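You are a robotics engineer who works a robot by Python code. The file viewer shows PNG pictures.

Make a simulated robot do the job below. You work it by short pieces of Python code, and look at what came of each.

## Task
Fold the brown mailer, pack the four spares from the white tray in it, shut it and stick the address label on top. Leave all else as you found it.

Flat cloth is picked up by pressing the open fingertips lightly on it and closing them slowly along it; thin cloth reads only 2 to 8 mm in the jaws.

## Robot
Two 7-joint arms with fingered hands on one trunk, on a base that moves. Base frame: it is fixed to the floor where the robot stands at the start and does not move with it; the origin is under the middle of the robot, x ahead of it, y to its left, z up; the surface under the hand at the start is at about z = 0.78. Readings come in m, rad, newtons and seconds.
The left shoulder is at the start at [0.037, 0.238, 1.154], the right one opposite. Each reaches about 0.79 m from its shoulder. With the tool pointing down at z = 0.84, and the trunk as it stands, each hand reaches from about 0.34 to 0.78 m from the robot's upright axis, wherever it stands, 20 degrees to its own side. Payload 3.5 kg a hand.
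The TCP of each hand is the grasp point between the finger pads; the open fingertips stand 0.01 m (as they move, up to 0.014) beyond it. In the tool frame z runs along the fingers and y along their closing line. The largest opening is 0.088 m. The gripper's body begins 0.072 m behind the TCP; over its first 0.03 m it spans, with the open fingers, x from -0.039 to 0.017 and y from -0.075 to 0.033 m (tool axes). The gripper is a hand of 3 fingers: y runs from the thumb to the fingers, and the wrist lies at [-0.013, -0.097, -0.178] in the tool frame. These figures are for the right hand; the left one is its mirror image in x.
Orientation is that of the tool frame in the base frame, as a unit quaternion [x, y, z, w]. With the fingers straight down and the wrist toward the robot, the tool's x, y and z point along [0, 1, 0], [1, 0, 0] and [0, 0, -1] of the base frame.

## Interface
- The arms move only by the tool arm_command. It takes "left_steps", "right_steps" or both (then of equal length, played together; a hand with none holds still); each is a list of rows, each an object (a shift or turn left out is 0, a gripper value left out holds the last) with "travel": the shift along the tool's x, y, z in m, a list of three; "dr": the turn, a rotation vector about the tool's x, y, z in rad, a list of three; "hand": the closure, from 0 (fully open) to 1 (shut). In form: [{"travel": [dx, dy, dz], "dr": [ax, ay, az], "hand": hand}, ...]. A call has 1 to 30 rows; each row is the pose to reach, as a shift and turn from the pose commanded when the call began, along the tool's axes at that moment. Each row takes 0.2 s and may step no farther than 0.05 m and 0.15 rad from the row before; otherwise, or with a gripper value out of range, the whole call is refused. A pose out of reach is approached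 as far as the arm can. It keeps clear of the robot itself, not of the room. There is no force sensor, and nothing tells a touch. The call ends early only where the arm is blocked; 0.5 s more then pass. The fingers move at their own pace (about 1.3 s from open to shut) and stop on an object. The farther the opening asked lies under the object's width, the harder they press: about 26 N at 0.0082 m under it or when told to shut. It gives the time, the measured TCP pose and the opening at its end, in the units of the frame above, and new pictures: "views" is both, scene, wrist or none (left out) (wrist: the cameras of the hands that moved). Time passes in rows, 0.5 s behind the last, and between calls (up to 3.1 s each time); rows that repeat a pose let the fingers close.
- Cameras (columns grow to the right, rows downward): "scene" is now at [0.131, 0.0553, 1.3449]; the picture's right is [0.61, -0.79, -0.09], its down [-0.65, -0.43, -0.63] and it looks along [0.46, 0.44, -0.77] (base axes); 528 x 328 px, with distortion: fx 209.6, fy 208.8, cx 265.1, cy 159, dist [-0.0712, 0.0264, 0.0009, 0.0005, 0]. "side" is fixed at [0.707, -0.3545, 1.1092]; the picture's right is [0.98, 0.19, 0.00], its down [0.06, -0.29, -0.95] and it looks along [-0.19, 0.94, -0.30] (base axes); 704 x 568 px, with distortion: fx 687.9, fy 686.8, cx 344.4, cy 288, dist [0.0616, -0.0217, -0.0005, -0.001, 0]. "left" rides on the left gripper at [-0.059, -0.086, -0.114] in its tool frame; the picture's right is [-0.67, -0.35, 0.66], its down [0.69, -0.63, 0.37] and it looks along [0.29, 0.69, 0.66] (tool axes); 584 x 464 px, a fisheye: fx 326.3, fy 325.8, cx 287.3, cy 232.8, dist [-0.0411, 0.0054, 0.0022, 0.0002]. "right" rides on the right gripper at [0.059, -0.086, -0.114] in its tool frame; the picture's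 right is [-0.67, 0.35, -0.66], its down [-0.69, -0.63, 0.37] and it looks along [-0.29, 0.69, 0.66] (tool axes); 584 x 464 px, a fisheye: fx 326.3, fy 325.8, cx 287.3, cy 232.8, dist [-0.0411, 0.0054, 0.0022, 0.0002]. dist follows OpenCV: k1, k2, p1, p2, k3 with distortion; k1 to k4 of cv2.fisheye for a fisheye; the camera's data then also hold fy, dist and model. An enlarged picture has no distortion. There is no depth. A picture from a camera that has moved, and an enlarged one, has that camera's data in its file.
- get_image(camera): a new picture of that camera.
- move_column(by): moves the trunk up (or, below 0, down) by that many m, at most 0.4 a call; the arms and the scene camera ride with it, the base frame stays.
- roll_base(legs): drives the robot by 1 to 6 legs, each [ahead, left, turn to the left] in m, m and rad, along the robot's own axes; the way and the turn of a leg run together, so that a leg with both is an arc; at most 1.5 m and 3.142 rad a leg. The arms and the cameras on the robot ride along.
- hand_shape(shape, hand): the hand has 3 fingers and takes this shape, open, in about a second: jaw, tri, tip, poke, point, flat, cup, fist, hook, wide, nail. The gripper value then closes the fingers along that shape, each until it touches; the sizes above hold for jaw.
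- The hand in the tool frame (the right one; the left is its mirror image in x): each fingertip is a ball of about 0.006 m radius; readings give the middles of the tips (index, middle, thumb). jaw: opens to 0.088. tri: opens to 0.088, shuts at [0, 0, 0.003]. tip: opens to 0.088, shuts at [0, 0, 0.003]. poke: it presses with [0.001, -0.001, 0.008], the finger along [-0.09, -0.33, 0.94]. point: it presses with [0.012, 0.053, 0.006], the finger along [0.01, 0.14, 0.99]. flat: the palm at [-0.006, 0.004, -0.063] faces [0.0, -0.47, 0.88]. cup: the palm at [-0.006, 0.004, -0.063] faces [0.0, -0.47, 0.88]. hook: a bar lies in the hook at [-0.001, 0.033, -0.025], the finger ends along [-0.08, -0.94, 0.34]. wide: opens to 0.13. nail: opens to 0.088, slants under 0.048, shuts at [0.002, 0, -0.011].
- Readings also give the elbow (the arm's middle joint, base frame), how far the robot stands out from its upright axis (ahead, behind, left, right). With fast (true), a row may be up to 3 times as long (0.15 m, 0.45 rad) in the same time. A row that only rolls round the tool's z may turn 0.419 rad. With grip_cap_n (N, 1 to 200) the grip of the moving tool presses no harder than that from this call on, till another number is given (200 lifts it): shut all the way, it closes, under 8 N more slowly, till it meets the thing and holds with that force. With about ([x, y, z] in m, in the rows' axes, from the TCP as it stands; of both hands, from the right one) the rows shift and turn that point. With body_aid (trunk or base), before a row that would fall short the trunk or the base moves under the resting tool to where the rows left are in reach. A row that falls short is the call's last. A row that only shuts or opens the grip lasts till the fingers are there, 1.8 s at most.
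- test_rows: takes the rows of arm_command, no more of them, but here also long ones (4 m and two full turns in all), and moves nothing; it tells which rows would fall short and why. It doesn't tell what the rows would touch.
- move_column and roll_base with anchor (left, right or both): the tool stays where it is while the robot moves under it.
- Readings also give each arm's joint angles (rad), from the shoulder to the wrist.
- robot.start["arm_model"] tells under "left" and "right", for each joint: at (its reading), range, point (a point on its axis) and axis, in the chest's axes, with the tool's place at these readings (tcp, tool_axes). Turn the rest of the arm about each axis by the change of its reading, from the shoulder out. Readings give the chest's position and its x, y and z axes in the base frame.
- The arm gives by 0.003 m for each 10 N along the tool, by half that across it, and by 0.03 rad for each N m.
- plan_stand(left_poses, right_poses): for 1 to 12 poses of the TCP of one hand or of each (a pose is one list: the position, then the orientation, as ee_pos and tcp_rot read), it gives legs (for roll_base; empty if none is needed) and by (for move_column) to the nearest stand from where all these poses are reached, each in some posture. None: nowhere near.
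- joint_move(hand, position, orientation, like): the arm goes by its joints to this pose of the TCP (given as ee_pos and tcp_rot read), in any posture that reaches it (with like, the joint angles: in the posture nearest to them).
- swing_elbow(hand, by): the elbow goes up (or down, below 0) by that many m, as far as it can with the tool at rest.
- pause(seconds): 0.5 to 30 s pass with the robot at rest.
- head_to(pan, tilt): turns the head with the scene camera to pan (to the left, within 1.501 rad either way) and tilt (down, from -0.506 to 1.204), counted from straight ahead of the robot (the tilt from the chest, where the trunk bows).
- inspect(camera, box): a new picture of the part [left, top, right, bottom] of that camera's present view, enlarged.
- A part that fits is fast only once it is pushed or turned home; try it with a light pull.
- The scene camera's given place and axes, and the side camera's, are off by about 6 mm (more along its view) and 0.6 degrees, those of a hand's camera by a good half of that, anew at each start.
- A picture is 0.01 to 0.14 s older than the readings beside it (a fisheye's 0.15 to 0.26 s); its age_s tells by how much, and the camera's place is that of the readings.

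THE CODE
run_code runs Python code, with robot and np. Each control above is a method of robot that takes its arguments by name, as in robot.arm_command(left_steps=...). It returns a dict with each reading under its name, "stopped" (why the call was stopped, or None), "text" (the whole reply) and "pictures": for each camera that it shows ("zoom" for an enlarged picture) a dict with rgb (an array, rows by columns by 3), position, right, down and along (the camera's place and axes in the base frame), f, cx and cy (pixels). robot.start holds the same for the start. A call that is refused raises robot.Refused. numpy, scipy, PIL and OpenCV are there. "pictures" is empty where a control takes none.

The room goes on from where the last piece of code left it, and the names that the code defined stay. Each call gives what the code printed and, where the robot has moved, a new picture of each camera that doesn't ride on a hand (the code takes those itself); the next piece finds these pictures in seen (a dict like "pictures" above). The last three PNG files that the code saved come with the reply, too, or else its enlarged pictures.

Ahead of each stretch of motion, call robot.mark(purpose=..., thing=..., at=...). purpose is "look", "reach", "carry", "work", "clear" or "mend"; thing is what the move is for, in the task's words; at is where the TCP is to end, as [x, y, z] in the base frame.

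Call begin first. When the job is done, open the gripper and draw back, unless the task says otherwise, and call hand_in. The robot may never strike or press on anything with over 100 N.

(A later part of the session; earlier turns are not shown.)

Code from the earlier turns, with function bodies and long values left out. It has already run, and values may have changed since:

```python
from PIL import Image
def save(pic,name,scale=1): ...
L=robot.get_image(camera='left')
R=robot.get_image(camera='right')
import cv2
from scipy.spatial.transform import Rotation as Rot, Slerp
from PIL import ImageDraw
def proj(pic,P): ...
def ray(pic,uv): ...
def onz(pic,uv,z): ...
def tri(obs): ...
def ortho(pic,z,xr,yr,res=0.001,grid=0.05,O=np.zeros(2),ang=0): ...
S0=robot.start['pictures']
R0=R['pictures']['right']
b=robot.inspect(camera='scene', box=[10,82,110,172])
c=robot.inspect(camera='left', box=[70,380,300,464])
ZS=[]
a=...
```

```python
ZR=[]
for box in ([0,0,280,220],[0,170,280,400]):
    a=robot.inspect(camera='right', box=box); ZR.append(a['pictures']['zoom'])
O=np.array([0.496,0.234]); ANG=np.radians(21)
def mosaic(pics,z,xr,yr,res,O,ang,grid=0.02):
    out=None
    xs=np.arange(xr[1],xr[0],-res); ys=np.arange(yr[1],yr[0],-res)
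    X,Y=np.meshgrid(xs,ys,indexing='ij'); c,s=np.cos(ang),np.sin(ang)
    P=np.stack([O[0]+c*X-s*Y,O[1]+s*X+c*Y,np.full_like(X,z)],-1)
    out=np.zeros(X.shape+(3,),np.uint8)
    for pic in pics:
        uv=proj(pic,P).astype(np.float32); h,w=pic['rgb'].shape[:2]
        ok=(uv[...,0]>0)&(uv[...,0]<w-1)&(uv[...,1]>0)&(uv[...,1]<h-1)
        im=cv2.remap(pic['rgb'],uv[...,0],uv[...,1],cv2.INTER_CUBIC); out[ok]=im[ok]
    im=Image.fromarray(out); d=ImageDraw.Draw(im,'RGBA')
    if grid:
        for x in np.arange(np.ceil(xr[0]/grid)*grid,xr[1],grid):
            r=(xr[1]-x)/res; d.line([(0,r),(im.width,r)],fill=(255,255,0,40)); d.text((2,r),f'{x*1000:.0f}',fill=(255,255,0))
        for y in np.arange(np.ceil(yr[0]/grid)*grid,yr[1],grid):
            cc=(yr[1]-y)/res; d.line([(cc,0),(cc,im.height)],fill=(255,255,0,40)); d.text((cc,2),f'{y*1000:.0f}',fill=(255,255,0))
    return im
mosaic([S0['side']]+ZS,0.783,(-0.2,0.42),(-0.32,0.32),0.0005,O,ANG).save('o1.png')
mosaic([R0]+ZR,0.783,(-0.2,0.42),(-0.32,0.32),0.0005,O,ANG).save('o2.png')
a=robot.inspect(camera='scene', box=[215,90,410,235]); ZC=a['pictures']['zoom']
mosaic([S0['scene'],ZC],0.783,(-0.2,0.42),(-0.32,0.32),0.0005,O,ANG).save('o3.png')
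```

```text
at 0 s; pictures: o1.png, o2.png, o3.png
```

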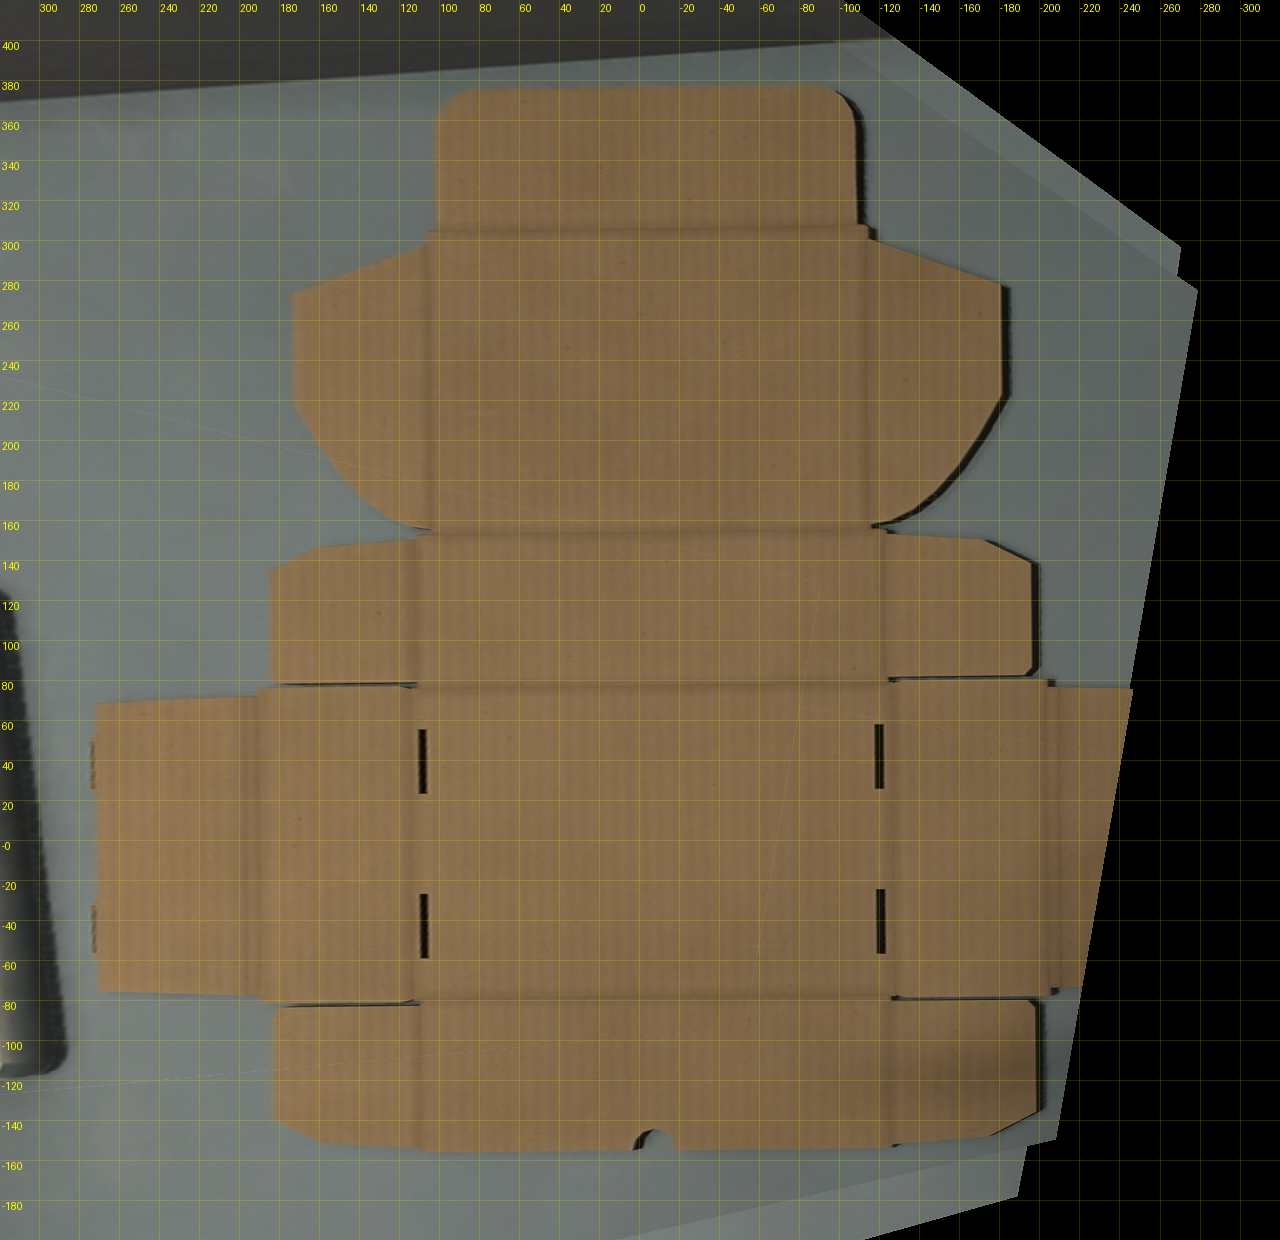

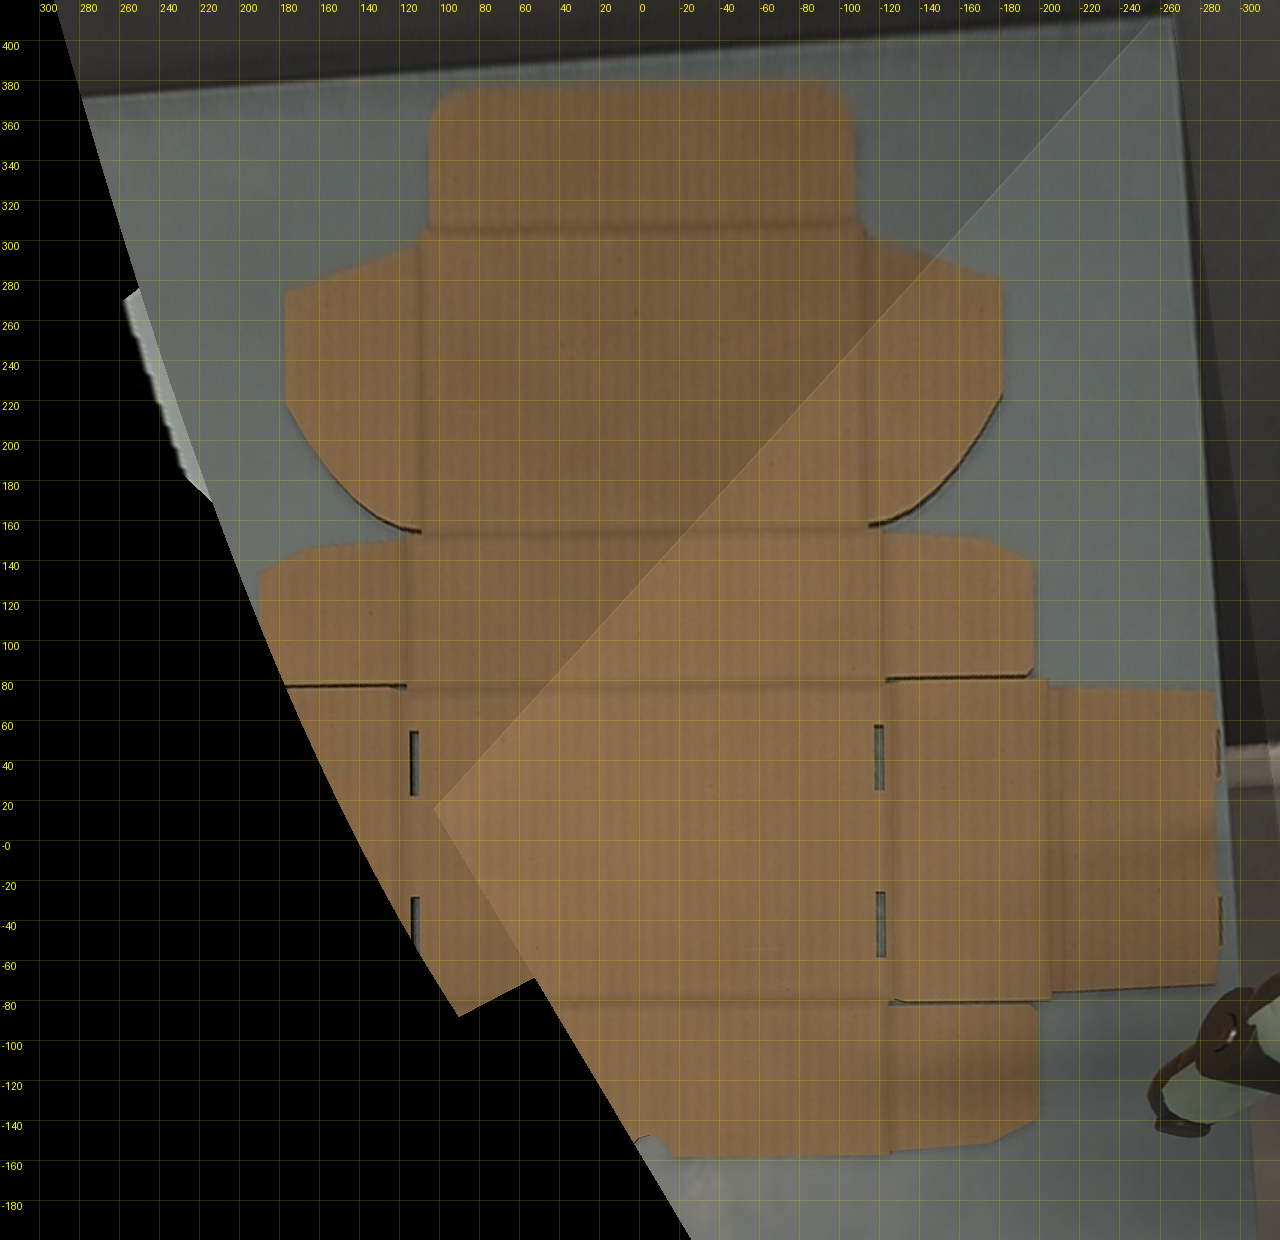

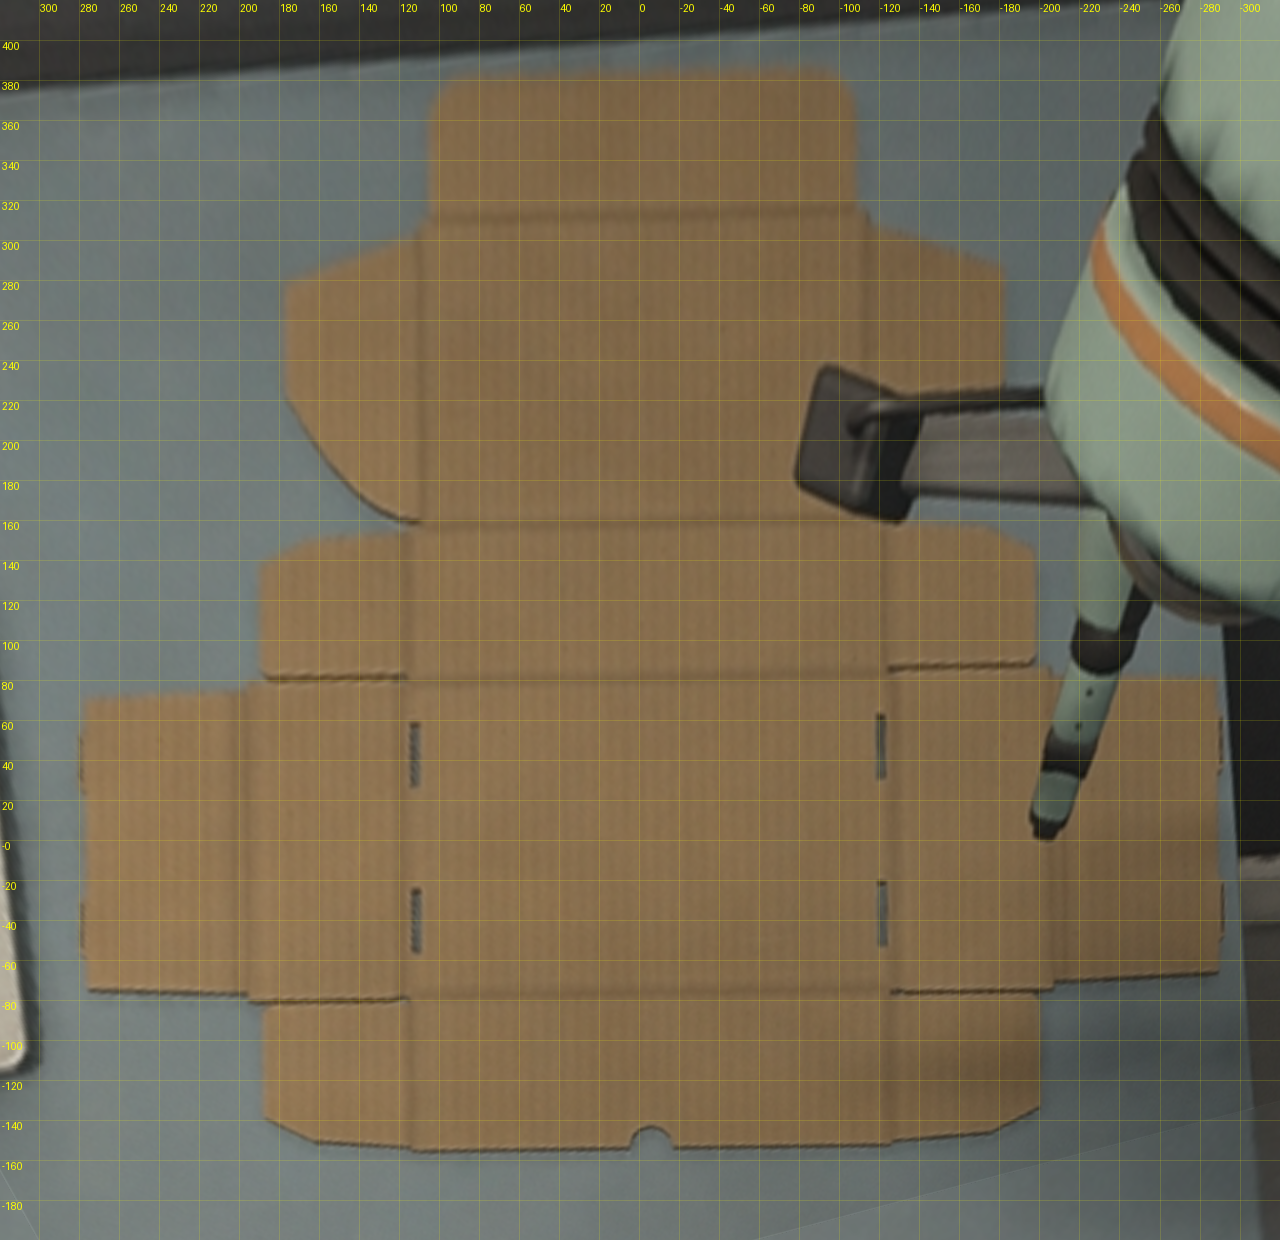

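```python
a=robot.inspect(camera='side', box=[130,200,240,295]); save(a['pictures']['zoom'],'z1.png',1.5)
a=robot.inspect(camera='side', box=[10,190,110,285]); save(a['pictures']['zoom'],'z2.png',1.5)
a=robot.inspect(camera='side', box=[350,460,465,545]); save(a['pictures']['zoom'],'z3.png',1.5)
import inspect as _i
print([m for m in dir(robot) if not m.startswith('_')])
```

```text
['Refused', 'start']
at 0 s; pictures: z1.png, z2.png, z3.png
```

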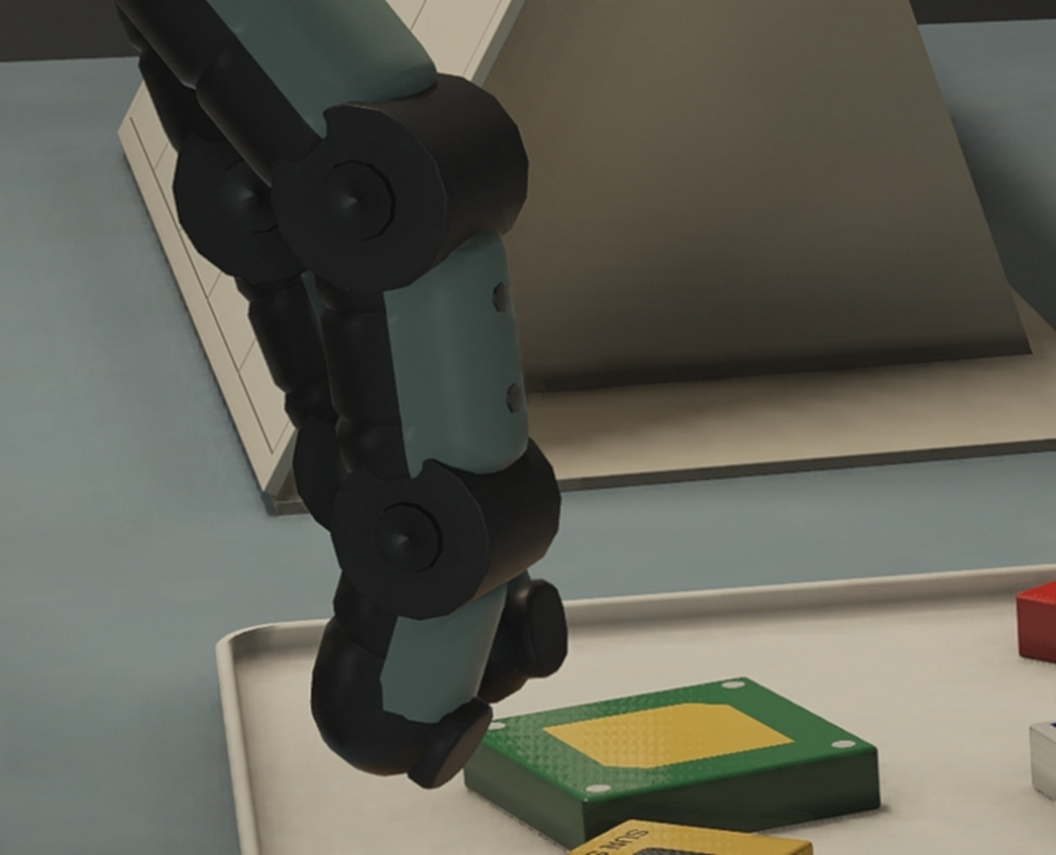

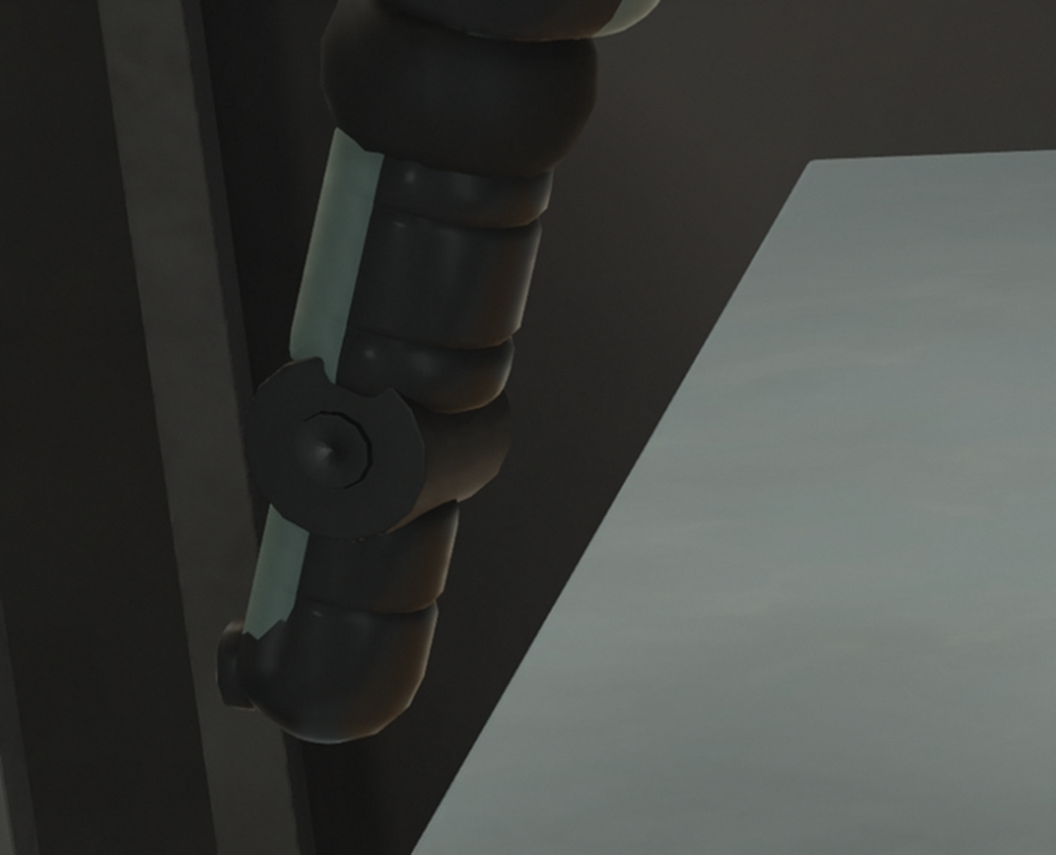

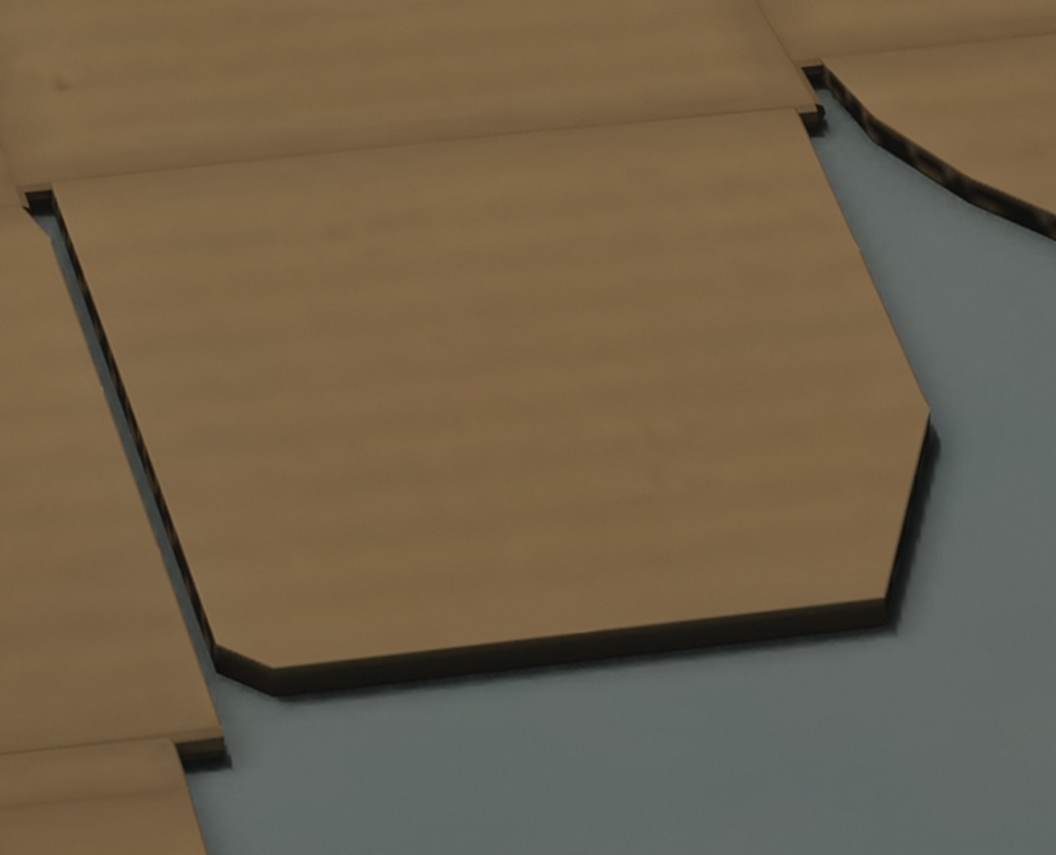

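```python
AM=robot.start['arm_model']
ST=robot.start
def pose_of(st,h): return np.array(st[h+'_ee_pos'],float), Rot.from_quat(st[h+'_tcp_rot'])
def planeview(pics,P0,ex,ey,xr,yr,res=0.00025,grid=0.01):
    xs=np.arange(xr[0],xr[1],res); ys=np.arange(yr[0],yr[1],res)
    Yy,Xx=np.meshgrid(ys,xs,indexing='ij')
    P=P0+Xx[...,None]*ex+Yy[...,None]*ey
    out=np.zeros(Xx.shape+(3,),np.uint8)
    for pic in pics:
        uv=proj(pic,P).astype(np.float32); h,w=pic['rgb'].shape[:2]
        ok=(uv[...,0]>0)&(uv[...,0]<w-1)&(uv[...,1]>0)&(uv[...,1]<h-1)
        im=cv2.remap(pic['rgb'],uv[...,0],uv[...,1],cv2.INTER_CUBIC); out[ok]=im[ok]
    out=(255*(out/255.)**0.7).astype(np.uint8)
    im=Image.fromarray(out); d=ImageDraw.Draw(im,'RGBA')
    for x in np.arange(np.ceil(xr[0]/grid)*grid,xr[1],grid):
        c=(x-xr[0])/res; d.line([(c,0),(c,im.height)],fill=(255,255,0,50)); d.text((c,2),f'{x*1000:.0f}',fill=(255,255,0))
    for y in np.arange(np.ceil(yr[0]/grid)*grid,yr[1],grid):
        r=(y-yr[0])/res; d.line([(0,r),(im.width,r)],fill=(255,255,0,50)); d.text((2,r),f'{y*1000:.0f}',fill=(255,255,0))
    return im
p,Rr=pose_of(ST,'right'); M=Rr.as_matrix()
a=robot.inspect(camera='side', box=[0,60,260,300])['pictures']['zoom']
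planeview([S0['side'],a],p,M[:,1],M[:,2],(-0.12,0.08),(-0.2,0.03)).save('h1.png')
p,Rl=pose_of(ST,'left'); M=Rl.as_matrix()
a=robot.inspect(camera='scene', box=[0,70,150,190])['pictures']['zoom']
planeview([S0['scene'],a],p,M[:,1],M[:,2],(-0.24,0.08),(-0.28,0.03),res=0.0003).save('h2.png')
for h in ('left','right'):
    m=AM[h]; T=np.array(m['tool_axes']); 
    print(h,[np.round(T@(np.array(q)-m['tcp']),3).tolist() for q in m['point'][4:]], np.round(T@np.array(m['axis'][6]),3))
# other table
for uv in [(0,148),(22,148),(18,300)]: print(ray(S0['side'],uv), onz(S0['side'],uv,0.9), onz(S0['side'],uv,0.0))
```

```text
left [[-0.062, -0.26, -0.103], [0.013, -0.097, -0.178], [0.013, -0.064, -0.134]] [ 0.    -0.602 -0.799]
right [[-0.19, -0.086, -0.256], [-0.013, -0.097, -0.178], [-0.013, -0.064, -0.134]] [-0.     0.602  0.799]
[-0.60074816  0.79385891 -0.09428508] [-0.62594177  1.40691647  0.9       ] [-6.3603949  8.984712   0.       ]
[-0.58078914  0.80847905 -0.09510831] [-0.57050234  1.42382849  0.9       ] [-6.0664493   9.07438126  0.        ]
[-0.58322119  0.76072467 -0.28487017] [0.27870008 0.20415308 0.9       ] [-1.56389041  2.60753633  0.        ]
at 0 s; pictures: h1.png, h2.png
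```

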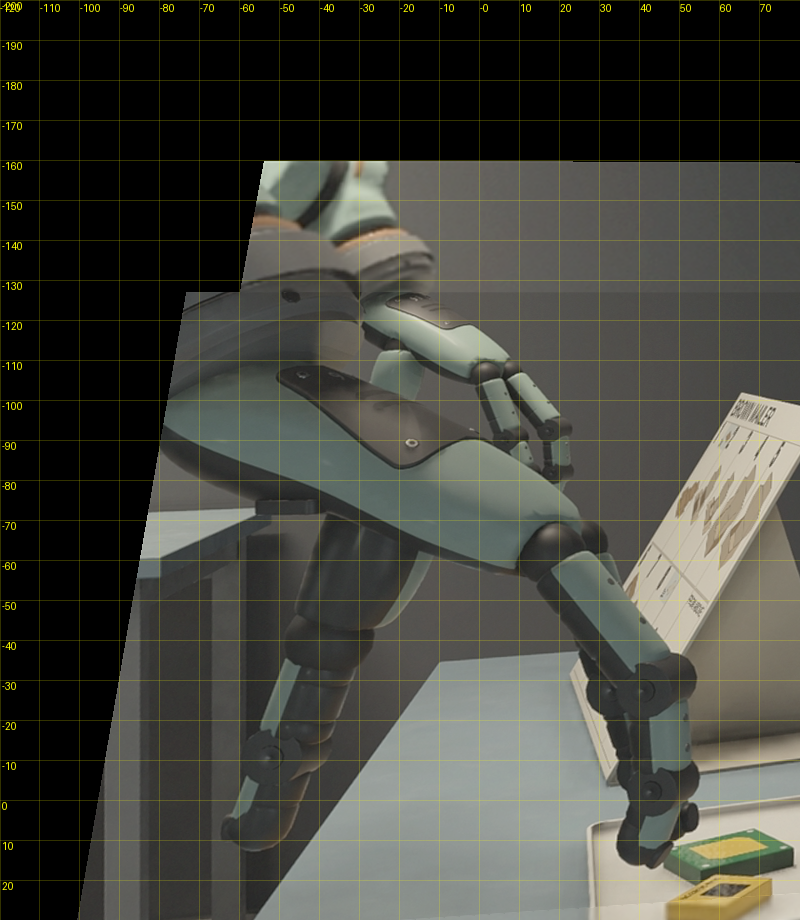

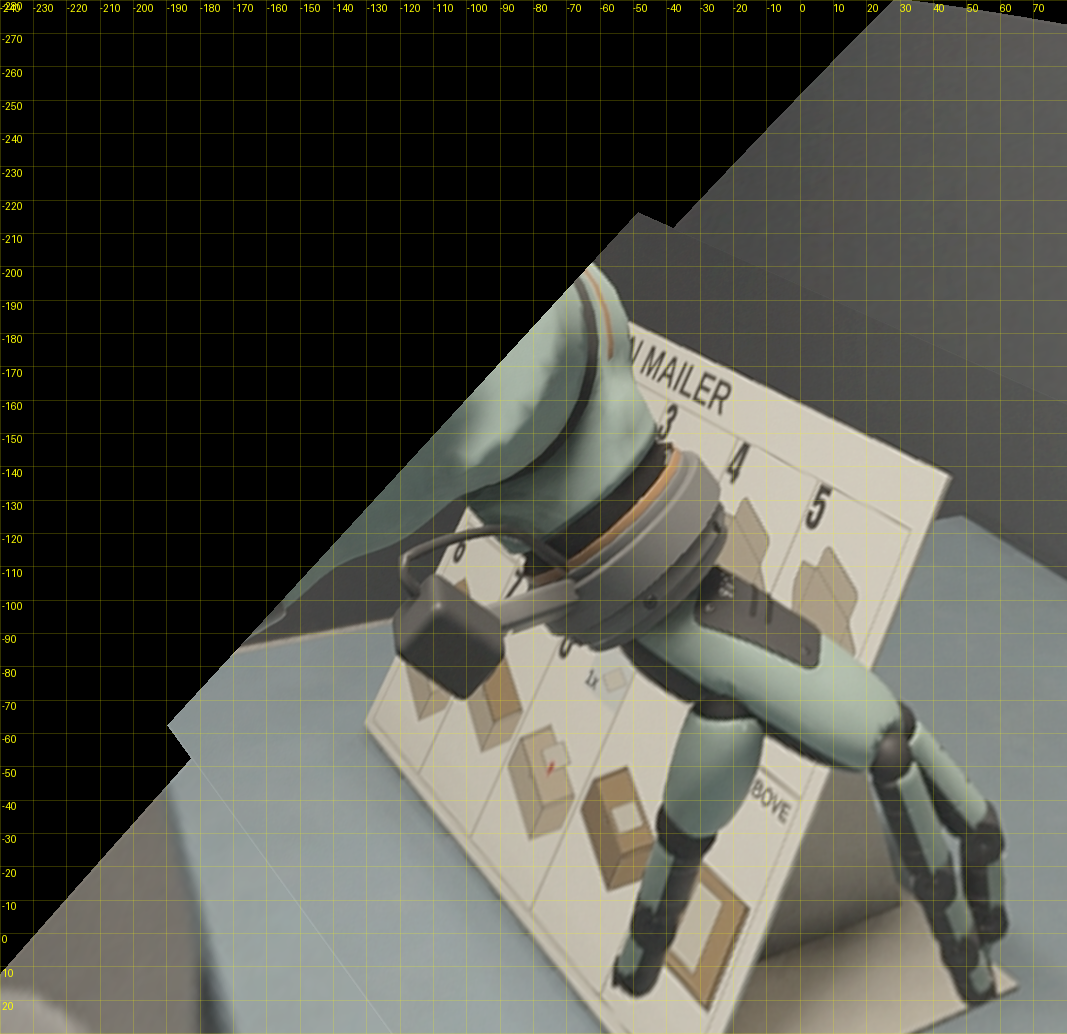

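```python
from scipy.optimize import least_squares
import time
def rodr(a,t):
    K=np.array([[0,-a[2],a[1]],[a[2],0,-a[0]],[-a[1],a[0],0]]); return np.eye(3)+np.sin(t)*K+(1-np.cos(t))*K@K
KIN={}
for h in ('left','right'):
    m=AM[h]; ax=np.array(m['axis']); ax/=np.linalg.norm(ax,axis=1)[:,None]
    KIN[h]=dict(at=np.array(m['at']),rng=np.array(m['range']),pt=np.array(m['point']),ax=ax,tcp=np.array(m['tcp']),T=Rot.from_matrix(np.array(m['tool_axes']).T).as_matrix())
def chest(st): return np.array(st['chest position'],float), Rot.from_matrix(np.array(st['chest axes'],float).T).as_matrix()
def fk(h,q,ch):
    k=KIN[h]; Rm=np.eye(3); t=np.zeros(3); pts=[]; axs=[]
    for i in range(7):
        pts.append(Rm@k['pt'][i]+t); axs.append(Rm@k['ax'][i])
        Ri=rodr(k['ax'][i],q[i]-k['at'][i]); t=Rm@(k['pt'][i]-Ri@k['pt'][i])+t; Rm=Rm@Ri
    cp,cR=ch
    return cp+cR@(Rm@k['tcp']+t), cR@Rm@k['T'], cp+np.array(pts)@cR.T, np.array(axs)@cR.T
def ik(h,p,Rm,q0,ch,it=60):
    k=KIN[h]; q=np.array(q0,float)
    for _ in range(it):
        P,Q,pts,axs=fk(h,q,ch)
        e=np.r_[p-P,0.2*Rot.from_matrix(Rm@Q.T).as_rotvec()]
        if np.linalg.norm(e)<2e-4: break
        J=np.vstack([np.cross(axs,P-pts).T,0.2*axs.T])
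        m=np.minimum(q-k['rng'][:,0],k['rng'][:,1]-q); w=np.clip(m/0.3,0.05,1)
        dq=w*(J.T@np.linalg.solve((J*w)@J.T+1e-4*np.eye(6),e))
        dq*=min(1,0.3/np.abs(dq).max()); q=np.clip(q+dq,k['rng'][:,0],k['rng'][:,1])
    return q,np.linalg.norm(e)
# box frame
class Frame:
    def __init__(s,x,y,z,deg): s.o=np.array([x,y,z]); s.deg=deg; s.R=Rot.from_euler('z',deg,degrees=True).as_matrix()
    def w(s,p): return s.o+np.asarray(p,float)@s.R.T
    def b(s,P): return (np.asarray(P,float)-s.o)@s.R
c0=O+np.array([[np.cos(ANG),-np.sin(ANG)],[np.sin(ANG),np.cos(ANG)]])@np.array([-0.0005,-0.004])
B=Frame(c0[0],c0[1],0.78,21.7); print(B.o,B.b([0,0,0]))
RD=np.array([[0,1,0],[1,0,0],[0,0,-1.]])
def ori(yaw,pitch=0,roll=0,F=None):
    # yaw: heading of tool y; pitch: fingers lean forward; roll: about the heading (top of the hand leans to the right for +)
    F=F or B
    return F.R@Rot.from_euler('ZXY',[yaw,roll,-pitch],degrees=True).as_matrix()@RD
print(np.round(B.R.T@ori(0,20,0),2)); print(np.round(B.R.T@ori(0,0,20),2))
for h in ('left','right'):
    P,Q,pts,_=fk(h,ST[h+'_joint angles'],chest(ST)); print(P,ST[h+'_ee_pos'],pts[3])
def chest_at(x,y,hd,st=ST):
    cp,cR=chest(st); x0,y0,h0=st['robot x, y, heading']; Z=Rot.from_euler('z',hd-h0).as_matrix()
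    return Z@(cp-[x0,y0,0])+[x,y,0], Z@cR
sp=B.w([-0.52,0,0]); CH=chest_at(sp[0],sp[1],np.radians(21.7))
def follow(h,q,poses,ch,n=12):
    for (p1,R1) in poses:
        p0,R0_,_,_=fk(h,q,ch); rv=Rot.from_matrix(R1@R0_.T).as_rotvec(); mx=0
        for s in np.linspace(0,1,n+1)[1:]:
            q,e=ik(h,p0+(p1-p0)*s,Rot.from_rotvec(rv*s).as_matrix()@R0_,q,ch); mx=max(mx,e)
        print(h,np.round(B.b(p1),3),'err %.4f'%mx,np.round(q,2),'elbow',np.round(B.b(fk(h,q,ch)[2][3]),2))
    return q
q=follow('right',ST['right_joint angles'],[(B.w([-0.14,-0.05,0.01]),ori(0,20)),(B.w([-0.04,-0.05,0.06]),ori(0,0)),(B.w([0.12,-0.18,0.01]),ori(90,20)),(B.w([0.0,-0.27,0.01]),ori(90,20)),(B.w([0.0,-0.1,0.15]),ori(90,0))],CH)
q=follow('left',ST['left_joint angles'],[(B.w([0,0.03,0.01]),ori(-90,0)),(B.w([0.0,0.27,0.01]),ori(-90,20)),(B.w([0.0,0.4,0.01]),ori(0,0))],CH)
```

```text
[0.49696668 0.23008649 0.78      ] [-0.54682167 -0.03002904 -0.78      ]
[[ 0.    0.94  0.34]
 [ 1.    0.   -0.  ]
 [ 0.    0.34 -0.94]]
[[ 0.    1.   -0.  ]
 [ 0.94 -0.    0.34]
 [ 0.34  0.   -0.94]]
[0.15378522 0.57025876 1.01986826] [0.1546, 0.5729, 1.0176] [-0.17190434  0.44638238  1.08951693]
[0.46504236 0.0536269  0.99096369] [0.4664, 0.056, 0.989] [ 0.35654602 -0.22592152  1.27485319]
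right [-0.14 -0.05  0.01] err 0.0049 [ 2.23 -0.35 -2.57  2.12 -2.86  1.49 -0.17] elbow [-0.24 -0.01  0.42]
right [-0.04 -0.05  0.06] err 0.0040 [ 2.3   0.17 -2.57  1.92 -2.6   0.68 -0.53] elbow [-0.19 -0.13  0.51]
right [ 0.12 -0.18  0.01] err 0.0361 [ 1.31  0.56 -1.71  0.4  -2.85 -1.44 -1.54] elbow [-0.17 -0.31  0.27]
right [-0.   -0.27  0.01] err 0.0002 [ 1.25  1.01 -1.76  0.99 -2.85 -1.32 -1.73] elbow [-0.22 -0.43  0.31]
right [-0.   -0.1   0.15] err 0.0001 [ 2.11  0.79 -2.36  1.53 -2.86 -0.73 -1.46] elbow [-0.18 -0.31  0.51]
left [0.   0.03 0.01] err 0.0002 [ 0.93  0.43 -0.71  1.29  1.73 -1.45 -0.49] elbow [-0.21  0.3   0.19]
left [0.   0.27 0.01] err 0.0000 [ 0.71  0.75 -0.34  0.99  2.41 -1.79 -1.08] elbow [-0.27  0.41  0.19]
left [-0.    0.4   0.01] err 0.0001 [ 0.35  1.06 -0.33  1.68  1.08 -1.08  0.75] elbow [-0.37  0.49  0.22]
at 0 s; pictures: none, as the robot has not moved
```

```python
rng=np.random.default_rng(0)
def sols(h,p,Rm,ch,n=60):
    k=KIN[h]; out=[]
    for i in range(n):
        q0=rng.uniform(k['rng'][:,0],k['rng'][:,1])*0.8
        q0=np.clip(q0,k['rng'][:,0]+.1,k['rng'][:,1]-.1)
        q,e=ik(h,p,Rm,q0,ch,it=80)
        if e<5e-4:
            m=np.minimum(q-k['rng'][:,0],k['rng'][:,1]-q).min(); out.append((m,q,fk(h,q,ch)[2][3]))
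    return sorted(out,key=lambda t:-t[0])
CH=chest_at(0,0,np.radians(21.7))
for p,Rm in [([-0.14,-0.09,0.01],ori(0,20)),([0.03,-0.2,0.01],ori(90,20)),([-0.08,-0.29,0.01],ori(90,20)),([-0.08,-0.03,0.01],ori(90,0))]:
    print(p)
    for m,q,el in sols('right',B.w(p),Rm,CH,40)[:8]: print('  %.2f'%m,np.round(q,2),np.round(B.b(el),2))
print(robot.plan_stand(right_poses=[list(B.w([0.12,-0.18,0.01]))+list(Rot.from_matrix(ori(90,20)).as_quat())],left_poses=[list(B.w([0.0,0.03,0.01]))+list(Rot.from_matrix(ori(-90,0)).as_quat())])['text'])
```

```text
[-0.14, -0.09, 0.01]
  0.41 [ 0.05  0.11 -0.7   2.11 -0.21 -1.41  1.13] [-0.5  -0.29  0.06]
  0.40 [ 0.23  0.31 -0.86  2.12 -0.07 -1.62  1.45] [-0.44 -0.34  0.07]
  0.39 [ 0.34  0.39 -0.96  2.12  0.02 -1.72  1.63] [-0.41 -0.36  0.08]
  0.39 [ 0.4   0.44 -1.01  2.12  0.07 -1.76  1.71] [-0.39 -0.37  0.09]
  0.39 [ 0.41  0.44 -1.02  2.12  2.12  1.77 -2.51] [-0.39 -0.37  0.09]
  0.39 [ 0.49  0.49 -1.1   2.13  0.15 -1.84  1.86] [-0.36 -0.38  0.11]
  0.38 [ 0.79  0.6  -1.38  2.13  0.39 -2.    2.25] [-0.29 -0.39  0.16]
  0.38 [ 1.03  0.62 -1.61  2.13  0.57 -2.08  2.55] [-0.24 -0.38  0.21]
[0.03, -0.2, 0.01]
  0.68 [ 1.33  0.7  -1.78  0.72 -0.42  1.31  0.79] [-0.2  -0.38  0.29]
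  0.68 [ 1.17  0.69 -1.27  0.72 -0.95  1.37  0.94] [-0.22 -0.39  0.26]
  0.68 [ 1.13  0.68 -1.15  0.71 -1.08  1.4   0.97] [-0.22 -0.39  0.25]
  0.68 [ 1.1   0.66 -1.07  0.71 -1.17  1.43  0.98] [-0.22 -0.38  0.25]
  0.68 [ 1.06  0.64 -0.93  0.71 -1.33  1.47  1.  ] [-0.23 -0.38  0.24]
  0.68 [ 1.05  0.63 -0.86  0.71 -1.4   1.5   1.01] [-0.23 -0.38  0.23]
  0.67 [ 1.01  0.59 -0.71  0.71 -1.57  1.55  1.01] [-0.23 -0.38  0.22]
  0.67 [ 0.94  0.29  0.18  0.7   1.81 -1.99 -1.01] [-0.24 -0.32  0.19]
[-0.08, -0.29, 0.01]
  1.19 [ 0.73  1.07 -0.87  1.33 -1.18  1.31  1.08] [-0.33 -0.5   0.25]
  1.19 [ 0.77  1.1  -0.95  1.33 -1.1   1.28  1.06] [-0.32 -0.51  0.26]
  1.18 [ 0.99  1.17 -1.36  1.33 -0.74  1.15  0.92] [-0.3  -0.51  0.3 ]
  1.17 [ 1.02  1.17 -1.4   1.33 -0.71  1.14  0.9 ] [-0.3 -0.5  0.3]
  1.09 [ 1.06  1.18 -1.48  1.33 -0.64  1.12  0.87] [-0.29 -0.5   0.31]
  0.91 [ 0.5   0.73 -0.19  1.31 -1.95  1.8   1.08] [-0.35 -0.45  0.16]
  0.84 [ 1.21  1.18 -1.73  1.33 -0.43  1.09  0.75] [-0.28 -0.5   0.33]
  0.66 [ 0.49  0.6  -0.02  1.31 -2.21  1.98  1.  ] [-0.35 -0.43  0.14]
[-0.08, -0.03, 0.01]
  0.94 [ 1.    0.54 -1.01  1.51  1.7  -1.19 -0.33] [-0.24 -0.36  0.21]
  0.75 [ 0.99  0.53 -0.99  1.51 -2.11  1.21  2.15] [-0.24 -0.36  0.2 ]
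  0.74 [ 1.17  0.62 -1.27  1.51 -1.84  0.95  2.26] [-0.21 -0.37  0.25]
  0.70 [ 1.32  0.65 -1.48  1.51 -1.62  0.77  2.3 ] [-0.2  -0.36  0.29]
  0.67 [ 0.94  0.49 -0.91  1.5  -2.2   1.29  2.11] [-0.25 -0.35  0.19]
  0.56 [ 1.68  0.59 -2.01  1.51 -0.78  0.37  2.  ] [-0.17 -0.32  0.38]
  0.56 [ 0.7   0.16 -0.41  1.49  1.47 -1.81 -0.32] [-0.3  -0.28  0.12]
  0.32 [ 1.83  0.49 -2.25  1.5   0.05  0.31  1.37] [-0.17 -0.28  0.41]
legs: [[0.075, 0.0, 0.0], [0.0, 0.0, 0.262]]
by: -0.2
at 0 s; pictures: scene, side
```

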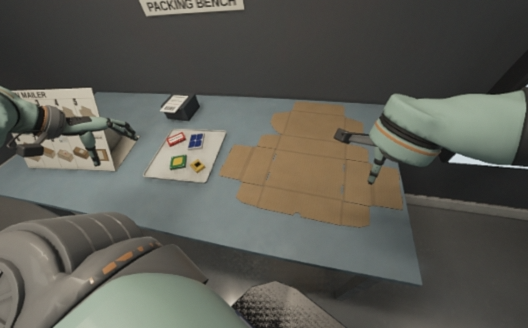

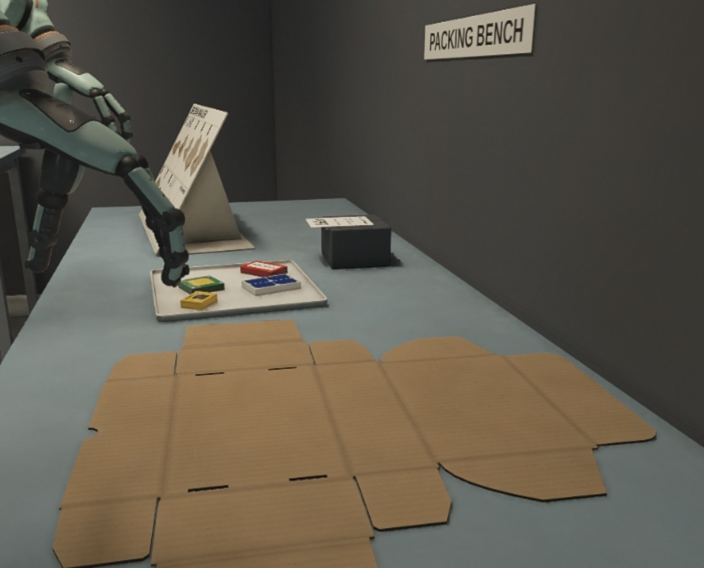

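```python
CMD={}; GR={'left':0.0,'right':0.0}; LAST=[ST]
def sync(r,hs=('left','right')):
    LAST[0]=r
    for h in hs:
        p,Q=pose_of(r,h); CMD[h]=(p,Q.as_matrix())
def ypr(Rm,F=None):
    F=F or B
    e=Rot.from_matrix(F.R.T@Rm@RD.T).as_euler('ZXY',degrees=True); return np.round([e[0],-e[2],e[1]],1)
def rep(r=None):
    r=r or LAST[0]
    if r.get('stopped'): print('STOPPED:',r['stopped'])
    for h in ('left','right'):
        p,Q=pose_of(r,h); Q=Q.as_matrix()
        print(h,'B',np.round(B.b(p)*1000,1),'ypr',ypr(Q),'err',np.round((B.b(p)-B.b(CMD[h][0]))*1000,1),np.round(np.degrees(B.R.T@Rot.from_matrix(Q@CMD[h][1].T).as_rotvec()),1),'gap',r[h+'_finger_gap'],'q',np.round(r[h+'_joint angles'],2))
        print('    tipsB',np.round(B.b(p+np.array(r[h+'_fingertips'])@Q.T)*1000,1).tolist(),'tool',np.round(np.array(r[h+'_fingertips'])*1000,1).tolist())
robot.mark(purpose='reach',thing='brown mailer',at=B.w([-0.14,-0.09,0.10]).tolist())
r=robot.roll_base(legs=[[0,0,0.372]]); sync(r); print(r['text'])
r=robot.hand_shape(shape='nail',hand='right'); r=robot.hand_shape(shape='nail',hand='left'); sync(r); rep()
```

```text
clock: 1.7
left_ee_pos: [-0.072, 0.5887, 1.0184]
left_tcp_rot: [0.558, 0.83, -0.002, 0.0]
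left_finger_gap: 0.0875
left_shape: jaw
left_fingertips: [[-0.0049, 0.0487, 0.0019], [0.009, 0.0498, 0.0028], [-0.0005, -0.0488, 0.001]]
left_joint angles: [-0.946, 0.813, 1.384, 2.073, 2.253, -1.639, 0.089]
left_elbow: [-0.327, 0.35, 1.0892]
right_ee_pos: [0.4105, 0.2277, 0.9886]
right_tcp_rot: [0.559, 0.829, -0.002, 0.001]
right_finger_gap: 0.0877
right_shape: jaw
right_fingertips: [[0.0045, 0.0493, 0.0021], [-0.0092, 0.0497, 0.003], [0.0, -0.0495, 0.0005]]
right_joint angles: [2.068, 0.517, -1.677, 1.84, -2.372, 1.522, -1.714]
right_elbow: [0.4152, -0.0741, 1.2751]
trunk travel left (down, up): [-0.225, 0.23]
robot x, y, heading: [-0.0021, 0.0013, 0.393]
stands out: [0.53, 0.265, 0.639, 0.303]
chest position: [0.0128, 0.006, 1.1478]
chest axes: [[0.9169, 0.3732, -0.1415], [-0.3772, 0.9262, -0.0016], [0.1304, 0.0548, 0.9899]]
head pan, tilt: [0.66, 0.77]
left B [-396.   543.9  238.2] ypr [ 0.5 -0.2 -0.1] err [0. 0. 0.] [0. 0. 0.] gap 0.0858 q [-0.95  0.81  1.38  2.07  2.25 -1.64  0.09]
    tipsB [[-348.1, 544.2, 235.4], [-398.2, 551.2, 273.6], [-444.8, 543.0, 237.4]] tool [[-0.1, 47.9, 2.6], [7.2, -2.2, -35.4], [-0.5, -48.8, 1.0]]
right B [-81.6  29.8 208.9] ypr [ 0.3 -0.  -0.2] err [0. 0. 0.] [0. 0. 0.] gap 0.086 q [ 2.07  0.52 -1.68  1.84 -2.37  1.52 -1.71]
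    tipsB [[-32.7, 29.9, 206.4], [-84.7, 23.3, 248.7], [-131.1, 29.5, 208.4]] tool [[-0.2, 48.9, 2.5], [-6.6, -3.1, -39.8], [0.0, -49.5, 0.5]]
at 4 s; pictures: scene, side
```

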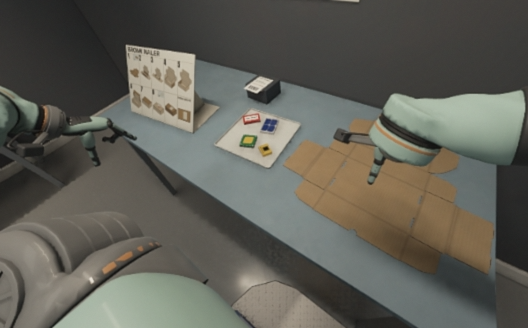

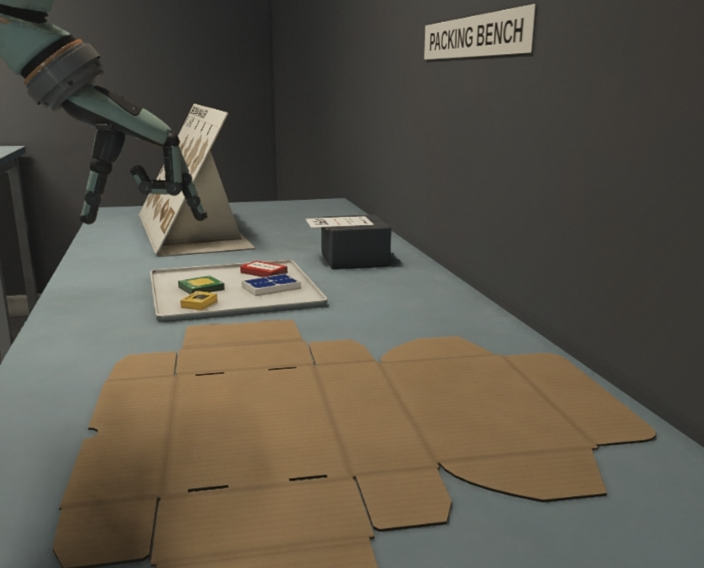

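```python
a=robot.inspect(camera='scene', box=[115,40,205,136]); save(a['pictures']['zoom'],'z1.png',3)
a=robot.inspect(camera='side', box=[60,100,230,240]); save(a['pictures']['zoom'],'z2.png',1.5)
a=robot.inspect(camera='scene', box=[200,65,310,175]); save(a['pictures']['zoom'],'z3.png',2.5); ZT=a['pictures']['zoom']
```

```text
at 4 s; pictures: z1.png, z2.png, z3.png
```

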